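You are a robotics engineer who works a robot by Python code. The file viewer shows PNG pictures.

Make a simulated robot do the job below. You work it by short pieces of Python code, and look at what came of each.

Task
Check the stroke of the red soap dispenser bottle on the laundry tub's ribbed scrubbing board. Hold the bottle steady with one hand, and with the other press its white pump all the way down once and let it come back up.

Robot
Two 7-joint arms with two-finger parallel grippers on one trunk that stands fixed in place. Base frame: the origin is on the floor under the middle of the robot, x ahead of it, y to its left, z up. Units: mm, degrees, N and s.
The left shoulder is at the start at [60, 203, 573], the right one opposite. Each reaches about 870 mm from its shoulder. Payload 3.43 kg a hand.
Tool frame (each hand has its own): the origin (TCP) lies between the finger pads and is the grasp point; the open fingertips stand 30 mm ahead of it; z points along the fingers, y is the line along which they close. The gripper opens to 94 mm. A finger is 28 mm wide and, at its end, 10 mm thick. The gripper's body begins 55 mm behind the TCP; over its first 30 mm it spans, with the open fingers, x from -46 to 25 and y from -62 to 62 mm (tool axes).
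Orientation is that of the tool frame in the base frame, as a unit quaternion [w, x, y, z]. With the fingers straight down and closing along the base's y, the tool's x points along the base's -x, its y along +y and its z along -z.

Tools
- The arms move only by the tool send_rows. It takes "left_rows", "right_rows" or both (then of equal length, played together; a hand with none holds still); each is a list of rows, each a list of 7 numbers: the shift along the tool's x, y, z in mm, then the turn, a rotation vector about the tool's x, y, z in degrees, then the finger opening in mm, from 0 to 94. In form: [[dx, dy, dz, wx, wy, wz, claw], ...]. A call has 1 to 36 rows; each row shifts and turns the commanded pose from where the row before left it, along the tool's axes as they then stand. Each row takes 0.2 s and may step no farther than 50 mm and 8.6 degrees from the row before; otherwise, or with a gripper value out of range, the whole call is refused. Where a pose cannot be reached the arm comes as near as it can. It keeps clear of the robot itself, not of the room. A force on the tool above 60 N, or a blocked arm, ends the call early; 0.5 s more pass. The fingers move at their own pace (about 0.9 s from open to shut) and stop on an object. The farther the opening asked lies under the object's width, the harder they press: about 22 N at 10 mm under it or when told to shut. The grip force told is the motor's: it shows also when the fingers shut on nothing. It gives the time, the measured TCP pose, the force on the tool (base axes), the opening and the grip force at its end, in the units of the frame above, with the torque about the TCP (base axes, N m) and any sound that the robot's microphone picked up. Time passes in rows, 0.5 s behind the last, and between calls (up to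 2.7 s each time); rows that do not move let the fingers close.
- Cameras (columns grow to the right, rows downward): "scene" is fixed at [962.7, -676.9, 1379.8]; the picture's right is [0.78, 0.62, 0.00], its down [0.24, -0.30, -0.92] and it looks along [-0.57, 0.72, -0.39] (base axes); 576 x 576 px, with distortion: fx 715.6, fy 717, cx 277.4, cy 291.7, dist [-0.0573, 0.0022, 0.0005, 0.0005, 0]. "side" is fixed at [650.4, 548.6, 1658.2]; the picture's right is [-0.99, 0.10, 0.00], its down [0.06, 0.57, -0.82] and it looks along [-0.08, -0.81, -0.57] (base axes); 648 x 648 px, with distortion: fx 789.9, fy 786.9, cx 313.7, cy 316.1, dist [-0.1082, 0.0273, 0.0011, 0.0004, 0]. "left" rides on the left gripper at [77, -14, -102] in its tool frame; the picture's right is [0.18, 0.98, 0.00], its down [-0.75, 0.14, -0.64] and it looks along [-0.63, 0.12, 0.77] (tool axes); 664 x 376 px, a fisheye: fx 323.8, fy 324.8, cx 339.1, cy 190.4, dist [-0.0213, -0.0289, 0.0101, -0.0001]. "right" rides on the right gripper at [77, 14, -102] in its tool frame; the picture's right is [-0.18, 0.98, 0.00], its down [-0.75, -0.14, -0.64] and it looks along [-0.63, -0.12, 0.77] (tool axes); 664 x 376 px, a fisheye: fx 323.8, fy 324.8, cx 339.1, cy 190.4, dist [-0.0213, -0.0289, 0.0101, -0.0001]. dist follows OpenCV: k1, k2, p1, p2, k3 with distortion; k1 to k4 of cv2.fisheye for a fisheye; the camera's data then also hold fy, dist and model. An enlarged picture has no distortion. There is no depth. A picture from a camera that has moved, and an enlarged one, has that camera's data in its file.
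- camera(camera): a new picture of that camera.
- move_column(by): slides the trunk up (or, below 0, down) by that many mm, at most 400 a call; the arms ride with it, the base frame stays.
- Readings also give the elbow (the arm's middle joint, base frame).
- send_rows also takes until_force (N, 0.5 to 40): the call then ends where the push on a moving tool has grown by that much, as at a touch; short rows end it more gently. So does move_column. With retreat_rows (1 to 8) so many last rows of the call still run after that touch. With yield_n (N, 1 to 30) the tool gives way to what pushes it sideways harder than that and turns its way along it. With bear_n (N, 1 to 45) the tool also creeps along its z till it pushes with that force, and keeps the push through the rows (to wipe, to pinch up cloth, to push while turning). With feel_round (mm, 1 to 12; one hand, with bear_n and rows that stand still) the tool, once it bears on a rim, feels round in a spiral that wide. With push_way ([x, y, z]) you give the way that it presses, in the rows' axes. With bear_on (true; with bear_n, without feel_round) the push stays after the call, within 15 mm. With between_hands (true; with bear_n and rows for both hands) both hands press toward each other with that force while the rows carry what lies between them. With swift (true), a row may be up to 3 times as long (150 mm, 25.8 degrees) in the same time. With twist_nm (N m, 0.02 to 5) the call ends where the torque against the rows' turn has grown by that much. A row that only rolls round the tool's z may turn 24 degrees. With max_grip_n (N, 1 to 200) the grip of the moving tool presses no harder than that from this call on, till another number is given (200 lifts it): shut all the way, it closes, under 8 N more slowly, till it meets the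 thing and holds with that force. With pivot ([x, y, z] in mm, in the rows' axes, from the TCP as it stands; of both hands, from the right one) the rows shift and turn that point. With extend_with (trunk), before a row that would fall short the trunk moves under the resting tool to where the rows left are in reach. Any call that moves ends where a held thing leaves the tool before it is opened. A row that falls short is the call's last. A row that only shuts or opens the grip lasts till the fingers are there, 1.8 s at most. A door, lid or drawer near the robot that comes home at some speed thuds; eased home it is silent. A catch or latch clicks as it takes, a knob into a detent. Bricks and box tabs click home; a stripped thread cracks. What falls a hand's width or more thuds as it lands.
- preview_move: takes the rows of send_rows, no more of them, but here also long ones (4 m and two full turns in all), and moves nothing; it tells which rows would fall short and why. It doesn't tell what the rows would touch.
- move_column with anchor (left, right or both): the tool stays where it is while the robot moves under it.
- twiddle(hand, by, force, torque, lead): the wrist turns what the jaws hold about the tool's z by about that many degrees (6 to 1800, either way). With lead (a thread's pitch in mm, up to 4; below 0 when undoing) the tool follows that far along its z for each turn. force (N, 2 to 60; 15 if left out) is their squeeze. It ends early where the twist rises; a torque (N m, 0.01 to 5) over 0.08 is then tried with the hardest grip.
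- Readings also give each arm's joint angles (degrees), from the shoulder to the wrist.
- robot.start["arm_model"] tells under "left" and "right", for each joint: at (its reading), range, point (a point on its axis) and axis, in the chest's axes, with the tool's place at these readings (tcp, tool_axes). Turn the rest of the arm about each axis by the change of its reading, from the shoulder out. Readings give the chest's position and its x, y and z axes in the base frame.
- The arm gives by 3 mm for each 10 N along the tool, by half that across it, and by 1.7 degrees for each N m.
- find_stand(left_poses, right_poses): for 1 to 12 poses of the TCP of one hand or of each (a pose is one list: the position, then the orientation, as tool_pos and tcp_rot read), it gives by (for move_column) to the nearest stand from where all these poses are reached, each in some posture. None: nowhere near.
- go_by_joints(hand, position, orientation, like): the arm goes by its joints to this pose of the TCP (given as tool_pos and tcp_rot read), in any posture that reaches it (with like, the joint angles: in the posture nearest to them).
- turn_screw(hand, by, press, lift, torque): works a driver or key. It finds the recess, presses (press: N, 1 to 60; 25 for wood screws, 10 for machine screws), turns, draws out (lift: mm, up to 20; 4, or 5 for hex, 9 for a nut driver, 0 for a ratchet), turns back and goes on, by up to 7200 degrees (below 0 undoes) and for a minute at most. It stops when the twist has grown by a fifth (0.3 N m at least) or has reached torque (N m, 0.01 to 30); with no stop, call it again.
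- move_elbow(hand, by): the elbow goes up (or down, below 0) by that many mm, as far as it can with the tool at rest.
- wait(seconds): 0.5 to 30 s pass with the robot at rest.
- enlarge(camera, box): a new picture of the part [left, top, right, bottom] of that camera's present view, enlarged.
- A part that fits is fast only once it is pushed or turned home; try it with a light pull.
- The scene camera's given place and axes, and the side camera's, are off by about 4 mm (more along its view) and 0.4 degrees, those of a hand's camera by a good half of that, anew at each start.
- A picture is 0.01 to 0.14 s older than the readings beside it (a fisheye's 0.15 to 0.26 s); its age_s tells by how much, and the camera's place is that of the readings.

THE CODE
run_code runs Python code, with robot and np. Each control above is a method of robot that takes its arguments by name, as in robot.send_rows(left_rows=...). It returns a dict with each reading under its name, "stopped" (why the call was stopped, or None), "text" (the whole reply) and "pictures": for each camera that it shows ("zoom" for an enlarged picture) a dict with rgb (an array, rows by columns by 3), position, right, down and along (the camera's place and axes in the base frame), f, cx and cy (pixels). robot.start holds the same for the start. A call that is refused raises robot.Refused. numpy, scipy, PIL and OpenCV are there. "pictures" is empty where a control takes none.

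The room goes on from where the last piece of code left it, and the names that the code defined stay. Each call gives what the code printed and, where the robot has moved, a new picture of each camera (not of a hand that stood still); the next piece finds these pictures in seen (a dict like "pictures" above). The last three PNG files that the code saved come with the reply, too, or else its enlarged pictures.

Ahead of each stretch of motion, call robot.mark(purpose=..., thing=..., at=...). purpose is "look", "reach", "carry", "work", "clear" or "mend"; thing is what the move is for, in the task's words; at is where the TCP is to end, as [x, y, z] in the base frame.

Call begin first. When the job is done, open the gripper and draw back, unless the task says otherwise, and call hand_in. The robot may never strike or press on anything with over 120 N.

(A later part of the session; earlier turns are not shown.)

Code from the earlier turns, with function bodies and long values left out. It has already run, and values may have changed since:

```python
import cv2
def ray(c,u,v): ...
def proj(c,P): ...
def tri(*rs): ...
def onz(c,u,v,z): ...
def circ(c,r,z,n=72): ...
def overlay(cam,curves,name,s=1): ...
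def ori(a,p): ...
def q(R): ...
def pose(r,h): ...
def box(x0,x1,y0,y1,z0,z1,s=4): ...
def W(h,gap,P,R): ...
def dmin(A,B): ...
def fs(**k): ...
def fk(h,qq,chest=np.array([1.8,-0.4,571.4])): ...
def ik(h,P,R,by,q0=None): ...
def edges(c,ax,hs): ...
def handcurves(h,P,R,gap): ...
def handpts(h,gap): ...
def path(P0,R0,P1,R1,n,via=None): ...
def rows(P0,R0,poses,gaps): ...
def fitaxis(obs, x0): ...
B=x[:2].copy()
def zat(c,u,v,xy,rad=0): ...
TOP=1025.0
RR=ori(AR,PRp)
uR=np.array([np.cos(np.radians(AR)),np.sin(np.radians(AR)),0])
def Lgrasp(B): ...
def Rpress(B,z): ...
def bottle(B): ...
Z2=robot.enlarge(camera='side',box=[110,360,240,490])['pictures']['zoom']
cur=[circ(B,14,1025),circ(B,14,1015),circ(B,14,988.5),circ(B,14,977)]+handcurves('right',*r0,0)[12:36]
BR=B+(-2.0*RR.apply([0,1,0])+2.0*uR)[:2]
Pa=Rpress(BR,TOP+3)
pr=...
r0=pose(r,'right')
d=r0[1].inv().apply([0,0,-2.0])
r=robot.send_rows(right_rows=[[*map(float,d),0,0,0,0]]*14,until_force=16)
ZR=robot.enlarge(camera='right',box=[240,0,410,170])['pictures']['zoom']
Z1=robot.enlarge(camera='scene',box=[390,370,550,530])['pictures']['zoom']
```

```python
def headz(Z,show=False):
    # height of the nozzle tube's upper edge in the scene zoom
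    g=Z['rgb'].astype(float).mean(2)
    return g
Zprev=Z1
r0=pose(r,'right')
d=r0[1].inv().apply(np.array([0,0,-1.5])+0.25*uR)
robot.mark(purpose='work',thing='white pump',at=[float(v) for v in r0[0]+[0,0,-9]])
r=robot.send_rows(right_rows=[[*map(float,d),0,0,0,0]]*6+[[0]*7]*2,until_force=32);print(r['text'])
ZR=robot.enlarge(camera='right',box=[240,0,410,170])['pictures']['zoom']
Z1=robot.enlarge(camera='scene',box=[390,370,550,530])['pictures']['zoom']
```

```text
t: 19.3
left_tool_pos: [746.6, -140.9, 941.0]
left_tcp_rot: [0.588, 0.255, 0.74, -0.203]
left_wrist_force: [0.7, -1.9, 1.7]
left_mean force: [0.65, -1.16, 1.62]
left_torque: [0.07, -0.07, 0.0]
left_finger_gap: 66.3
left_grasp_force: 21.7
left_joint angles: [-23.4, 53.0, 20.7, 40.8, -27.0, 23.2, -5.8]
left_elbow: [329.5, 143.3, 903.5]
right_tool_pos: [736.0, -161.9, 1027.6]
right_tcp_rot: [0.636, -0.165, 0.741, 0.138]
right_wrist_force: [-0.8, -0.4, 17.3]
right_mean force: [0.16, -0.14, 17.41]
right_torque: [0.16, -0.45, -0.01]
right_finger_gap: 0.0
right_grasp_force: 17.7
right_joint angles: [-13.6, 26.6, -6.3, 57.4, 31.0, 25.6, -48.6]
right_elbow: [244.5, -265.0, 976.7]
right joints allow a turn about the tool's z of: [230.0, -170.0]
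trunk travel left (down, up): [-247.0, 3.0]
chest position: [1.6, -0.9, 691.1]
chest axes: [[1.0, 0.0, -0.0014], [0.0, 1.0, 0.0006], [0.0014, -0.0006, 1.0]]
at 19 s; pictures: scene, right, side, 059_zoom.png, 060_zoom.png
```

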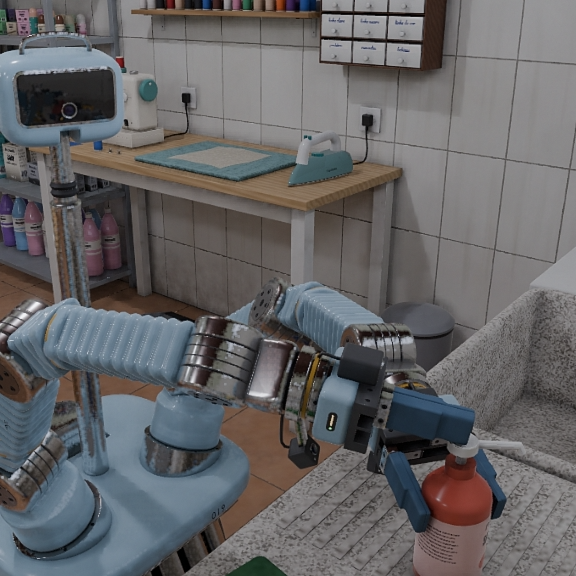

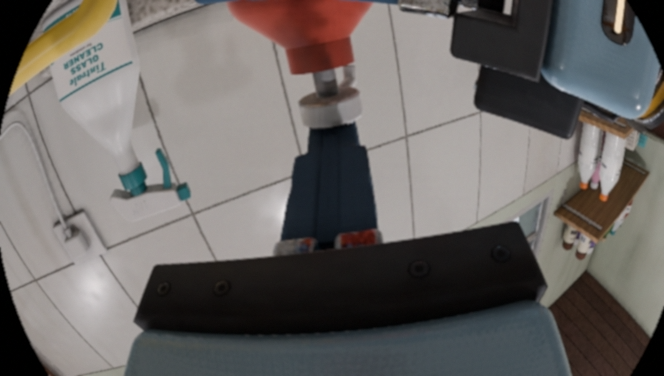

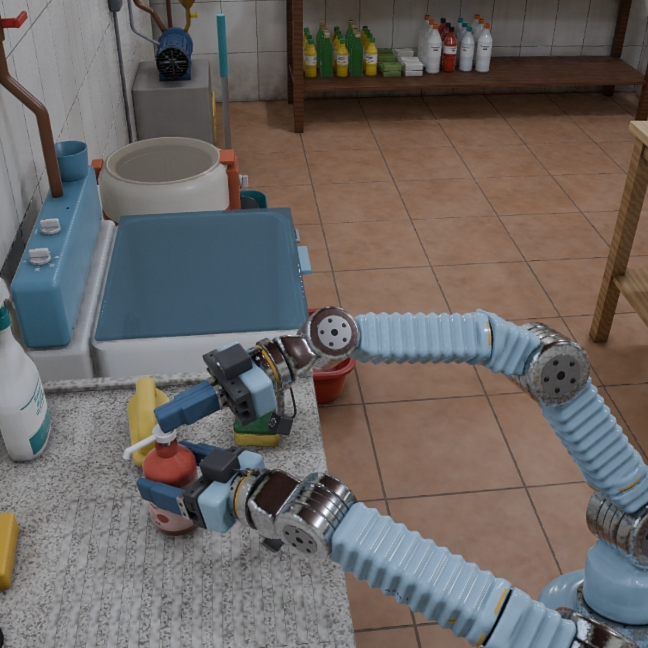

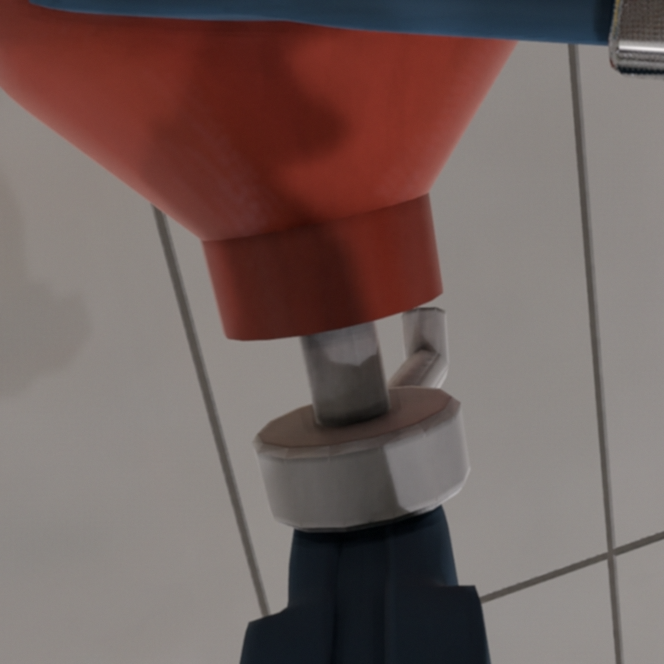

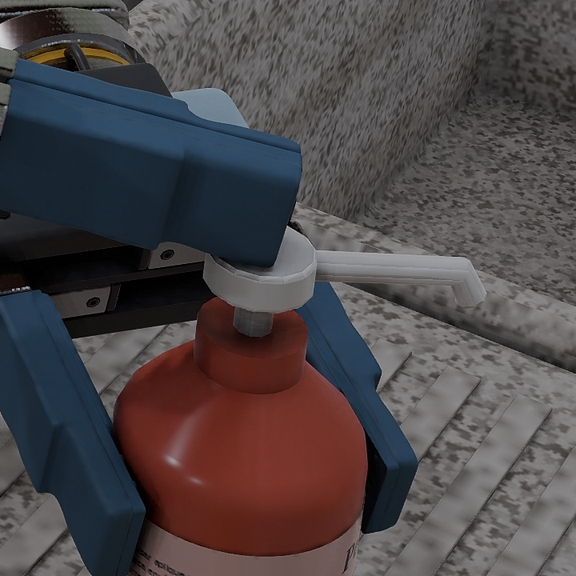

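```python
Zprev=Z1
r0=pose(r,'right')
d=r0[1].inv().apply(np.array([0,0,-1.7])+0.3*uR)
robot.mark(purpose='work',thing='white pump',at=[float(v) for v in r0[0]+[0,0,-2]])
r=robot.send_rows(right_rows=[[*map(float,d),0,0,0,0]]*3+[[0]*7]*2,until_force=25);print(r['text'])
ZR=robot.enlarge(camera='right',box=[240,0,410,170])['pictures']['zoom']
Z1=robot.enlarge(camera='scene',box=[390,370,550,530])['pictures']['zoom']
def shift(A,Bz,bx):
    a=A['rgb'].mean(2).astype(np.float32);b=Bz['rgb'].mean(2).astype(np.float32)
    x0,y0,x1,y1=bx;m=cv2.matchTemplate(b[y0-25:y1+25,x0-25:x1+25],a[y0:y1,x0:x1],cv2.TM_CCOEFF_NORMED)
    _,v,_,l=cv2.minMaxLoc(m);return l[0]-25,l[1]-25,round(v,2)
print('head',shift(Zprev,Z1,(210,280,310,312)),'collar',shift(Zprev,Z1,(190,345,315,400)))
```

```text
t: 20.5
left_tool_pos: [746.5, -140.9, 941.0]
left_tcp_rot: [0.588, 0.254, 0.741, -0.201]
left_wrist_force: [2.1, -1.2, 1.8]
left_mean force: [1.11, -1.97, 1.95]
left_torque: [0.03, -0.04, 0.02]
left_finger_gap: 66.3
left_grasp_force: 21.7
left_joint angles: [-23.4, 53.1, 20.7, 40.6, -27.0, 23.3, -5.8]
left_elbow: [326.5, 143.3, 905.8]
right_tool_pos: [736.0, -161.9, 1027.2]
right_tcp_rot: [0.641, -0.163, 0.737, 0.138]
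right_wrist_force: [0.4, -0.2, 23.7]
right_mean force: [-0.14, 0.22, 23.15]
right_torque: [0.29, -0.6, 0.0]
right_finger_gap: 0.0
right_grasp_force: 17.2
right_joint angles: [-13.0, 26.4, -5.3, 58.1, 31.8, 24.6, -49.8]
right_elbow: [239.2, -268.5, 977.5]
right joints allow a turn about the tool's z of: [240.0, -170.0]
trunk travel left (down, up): [-247.0, 3.0]
chest position: [-0.1, -1.3, 691.3]
chest axes: [[1.0, 0.0, -0.0009], [0.0, 1.0, 0.0005], [0.0009, -0.0005, 1.0]]
head (0, 0, 0.99) collar (0, 0, 0.99)
at 21 s; pictures: scene, side, 063_zoom.png, 064_zoom.png
```

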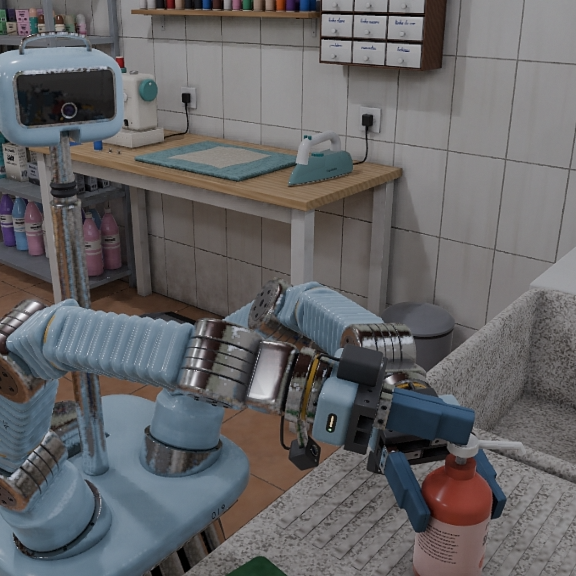

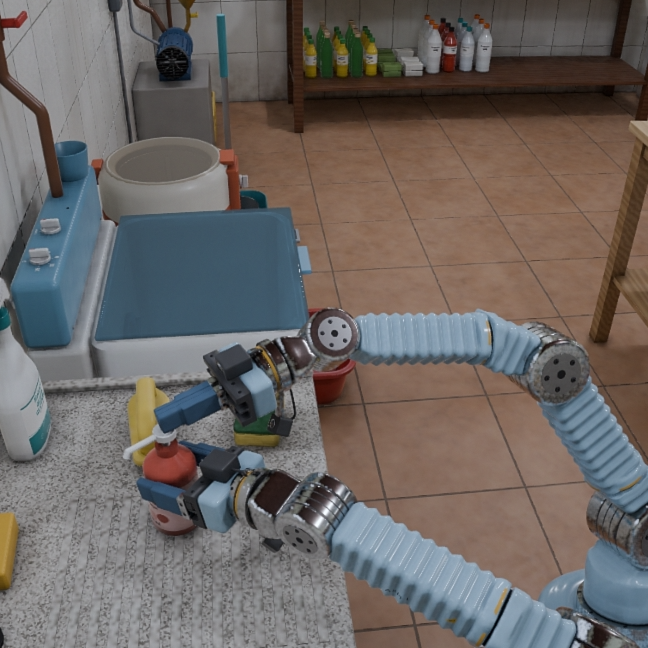

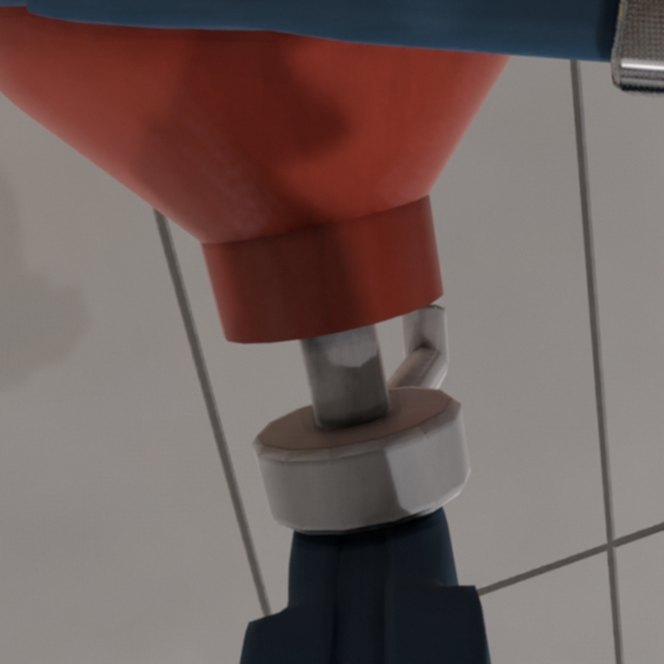

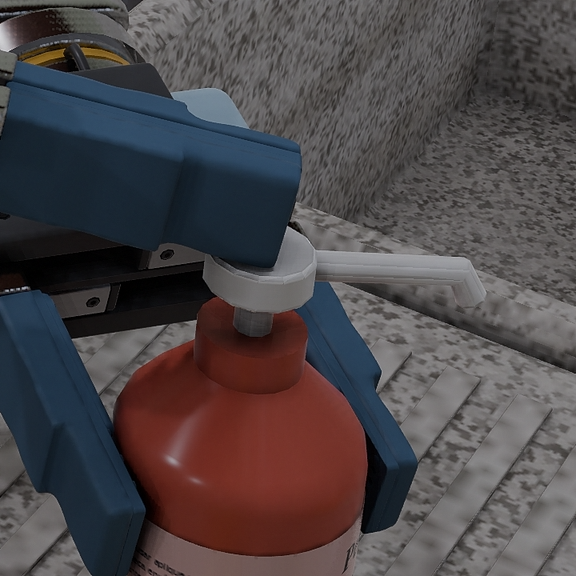

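```python
r0=pose(r,'right')
steps=[(3,0),(5,0),(6,0),(7,0),(8,0),(9,2),(8,9),(6,17),(3,22),(1,22),(0,14),(0,6)]
rw=[[*map(float,r0[1].inv().apply(np.array([0,0,u])-b*uR)),0,0,0,0] for u,b in steps]
end=r0[0]+[0,0,sum(s[0] for s in steps)-14]-sum(s[1] for s in steps)*uR
robot.mark(purpose='clear',thing='white pump',at=[float(v) for v in end])
r=robot.send_rows(right_rows=rw);print(r['text'])
Z1=robot.enlarge(camera='scene',box=[390,350,550,510])['pictures']['zoom']
cur=[circ(B,14,1025),circ(B,14,1015),circ(B,14,988.5),circ(B,14,977)]
overlay(Z1,cur,'a.png',1.5)
```

```text
t: 23.4
left_tool_pos: [746.7, -140.9, 941.1]
left_tcp_rot: [0.588, 0.255, 0.741, -0.202]
left_wrist_force: [-0.8, 0.6, 3.0]
left_torque: [-0.02, -0.07, 0.0]
left_finger_gap: 66.2
left_grasp_force: 21.9
left_joint angles: [-23.3, 52.8, 20.7, 41.1, -26.9, 23.1, -5.7]
left_elbow: [324.2, 143.7, 905.8]
right_tool_pos: [656.4, -197.5, 1073.1]
right_tcp_rot: [0.627, -0.167, 0.748, 0.136]
right_wrist_force: [-0.7, 0.5, 0.1]
right_torque: [0.02, -0.02, 0.03]
right_finger_gap: 0.0
right_grasp_force: 17.4
right_joint angles: [-17.0, 12.9, -9.9, 66.5, 25.7, 31.0, -43.7]
right_elbow: [168.2, -288.7, 1008.5]
right joints allow a turn about the tool's z of: [230.0, -170.0]
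trunk travel left (down, up): [-247.0, 3.0]
chest position: [1.4, -1.6, 691.4]
chest axes: [[1.0, 0.0, -0.0025], [0.0, 1.0, 0.0009], [0.0025, -0.0009, 1.0]]
at 23 s; pictures: scene, right, side, a.png
```

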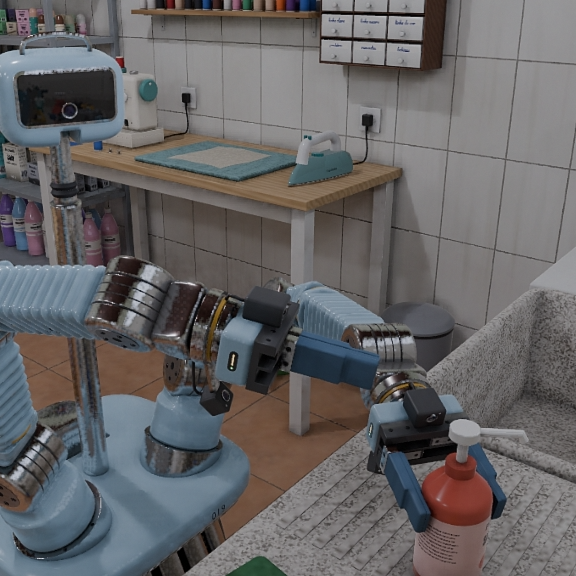

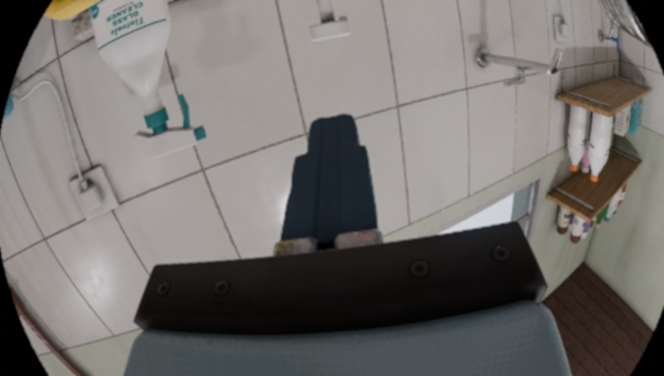

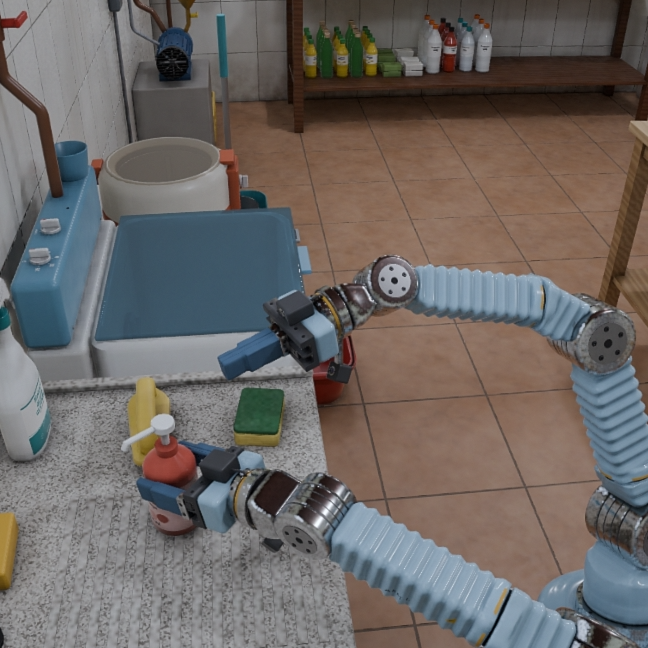

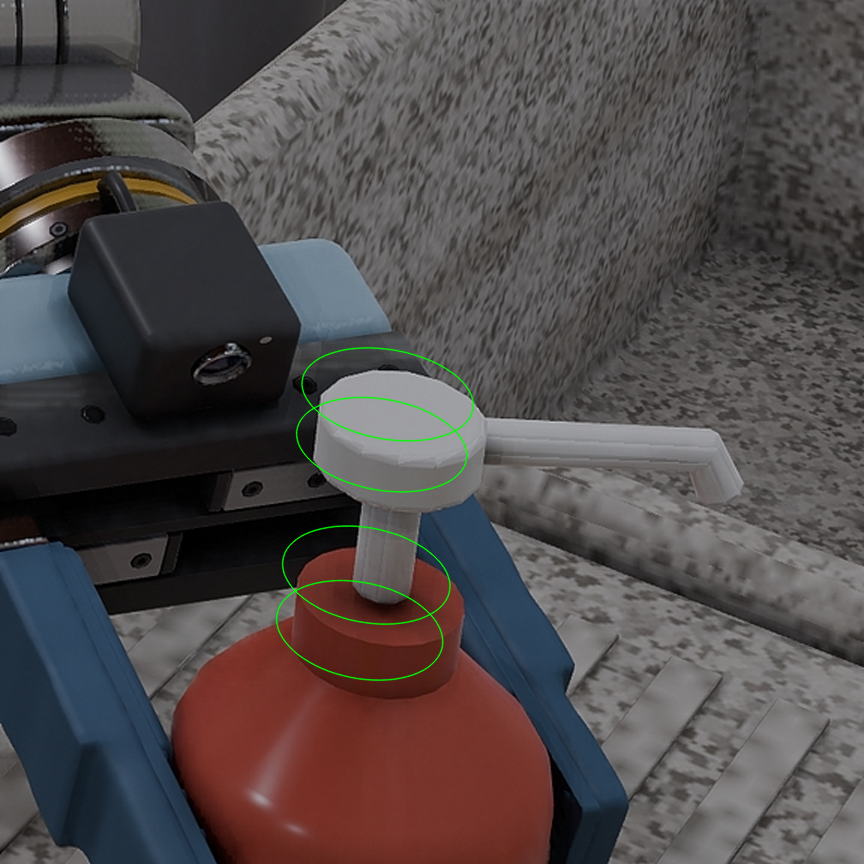

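```python
l0=pose(r,'left');r0=pose(r,'right')
Lend=l0[0]-130*l0[1].apply([0,0,1])+[0,0,15]
Rend=r0[0]-55*uR
pl=[l0]*2+path(*l0,Lend,l0[1],7,via=l0[0]-70*l0[1].apply([0,0,1]))
pr=[r0]*2+path(*r0,Rend,r0[1],7)
gr=[0,0,20,45,70,94,94,94,94]
print([round(dmin(W('left',94,*a),W('right',g,*b))) for a,b,g in zip(pl,pr,gr)])
robot.mark(purpose='clear',thing='red soap dispenser bottle',at=[float(v) for v in Lend])
r=robot.send_rows(left_rows=rows(*l0,pl,94),right_rows=rows(*r0,pr,gr));print(r['text'])
Z1=robot.enlarge(camera='scene',box=[380,400,556,576])['pictures']['zoom']
Z3=robot.enlarge(camera='side',box=[0,300,348,648])['pictures']['zoom']
```

```text
[75, 75, 73, 71, 69, 67, 70, 69, 69]
t: 26.1
left_tool_pos: [645.1, -65.2, 986.0]
left_tcp_rot: [0.587, 0.255, 0.742, -0.201]
left_wrist_force: [1.0, 0.7, 0.1]
left_torque: [-0.03, 0.05, -0.01]
left_finger_gap: 93.9
left_grasp_force: 0.0
left_joint angles: [-18.0, 25.7, 19.0, 76.0, -24.5, 15.0, 0.2]
left_elbow: [229.2, 237.9, 988.9]
right_tool_pos: [606.8, -219.6, 1073.2]
right_tcp_rot: [0.628, -0.168, 0.747, 0.136]
right_wrist_force: [0.4, 0.0, 1.0]
right_torque: [0.0, -0.01, 0.02]
right_finger_gap: 93.8
right_grasp_force: 0.0
right_joint angles: [-16.0, 3.6, -9.2, 77.1, 26.5, 30.0, -46.5]
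right_elbow: [119.5, -310.9, 1016.2]
left joints allow a turn about the tool's z of: [200.0, -240.0]
right joints allow a turn about the tool's z of: [220.0, -120.0]
trunk travel left (down, up): [-247.0, 3.0]
chest position: [1.3, -1.4, 691.3]
chest axes: [[1.0, 0.0, -0.0023], [0.0, 1.0, 0.0006], [0.0023, -0.0006, 1.0]]
at 26 s; pictures: scene, right, left, side, 070_zoom.png, 071_zoom.png
```

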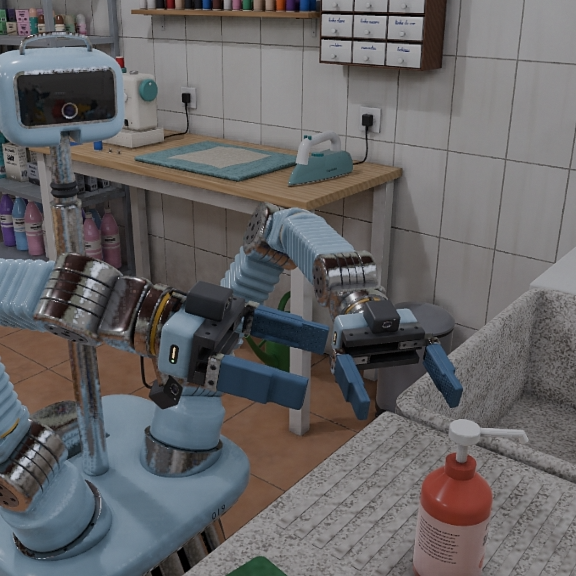

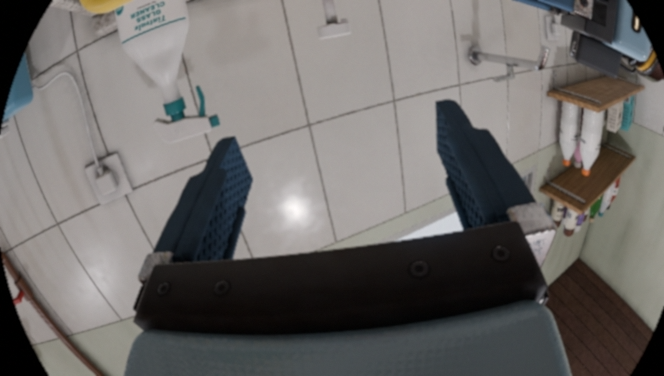

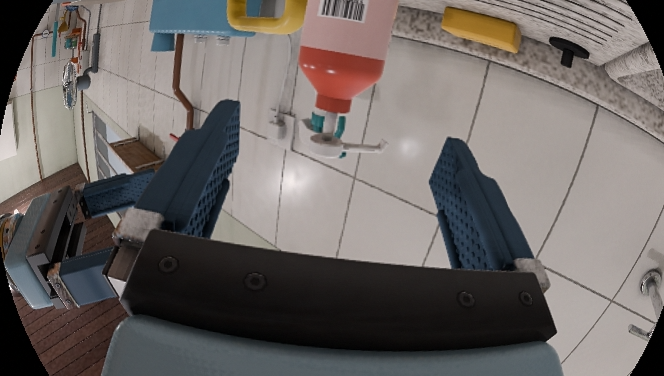

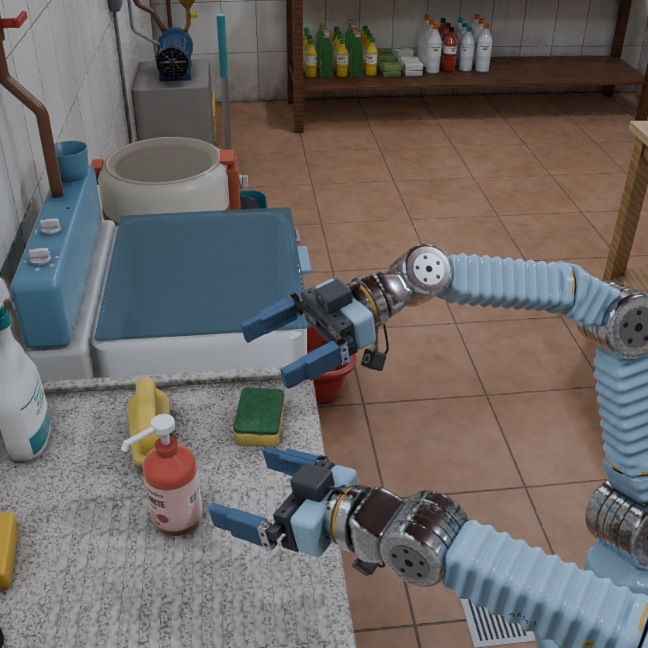

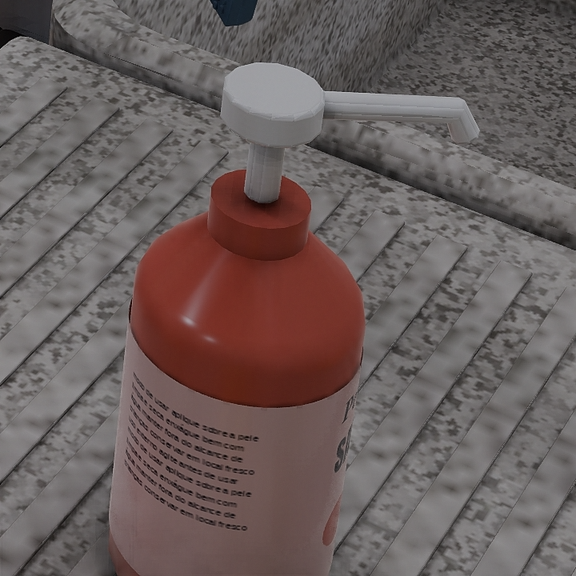

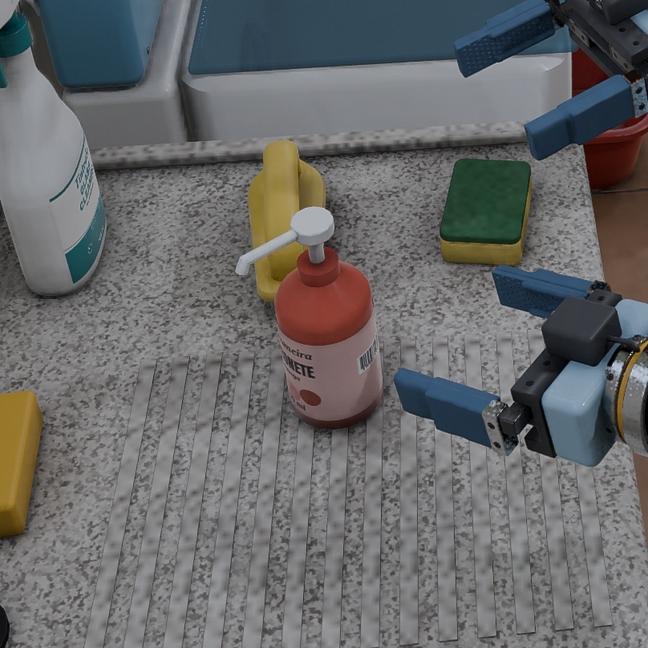

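Request:
hand_in()

```text
Handed in.
```

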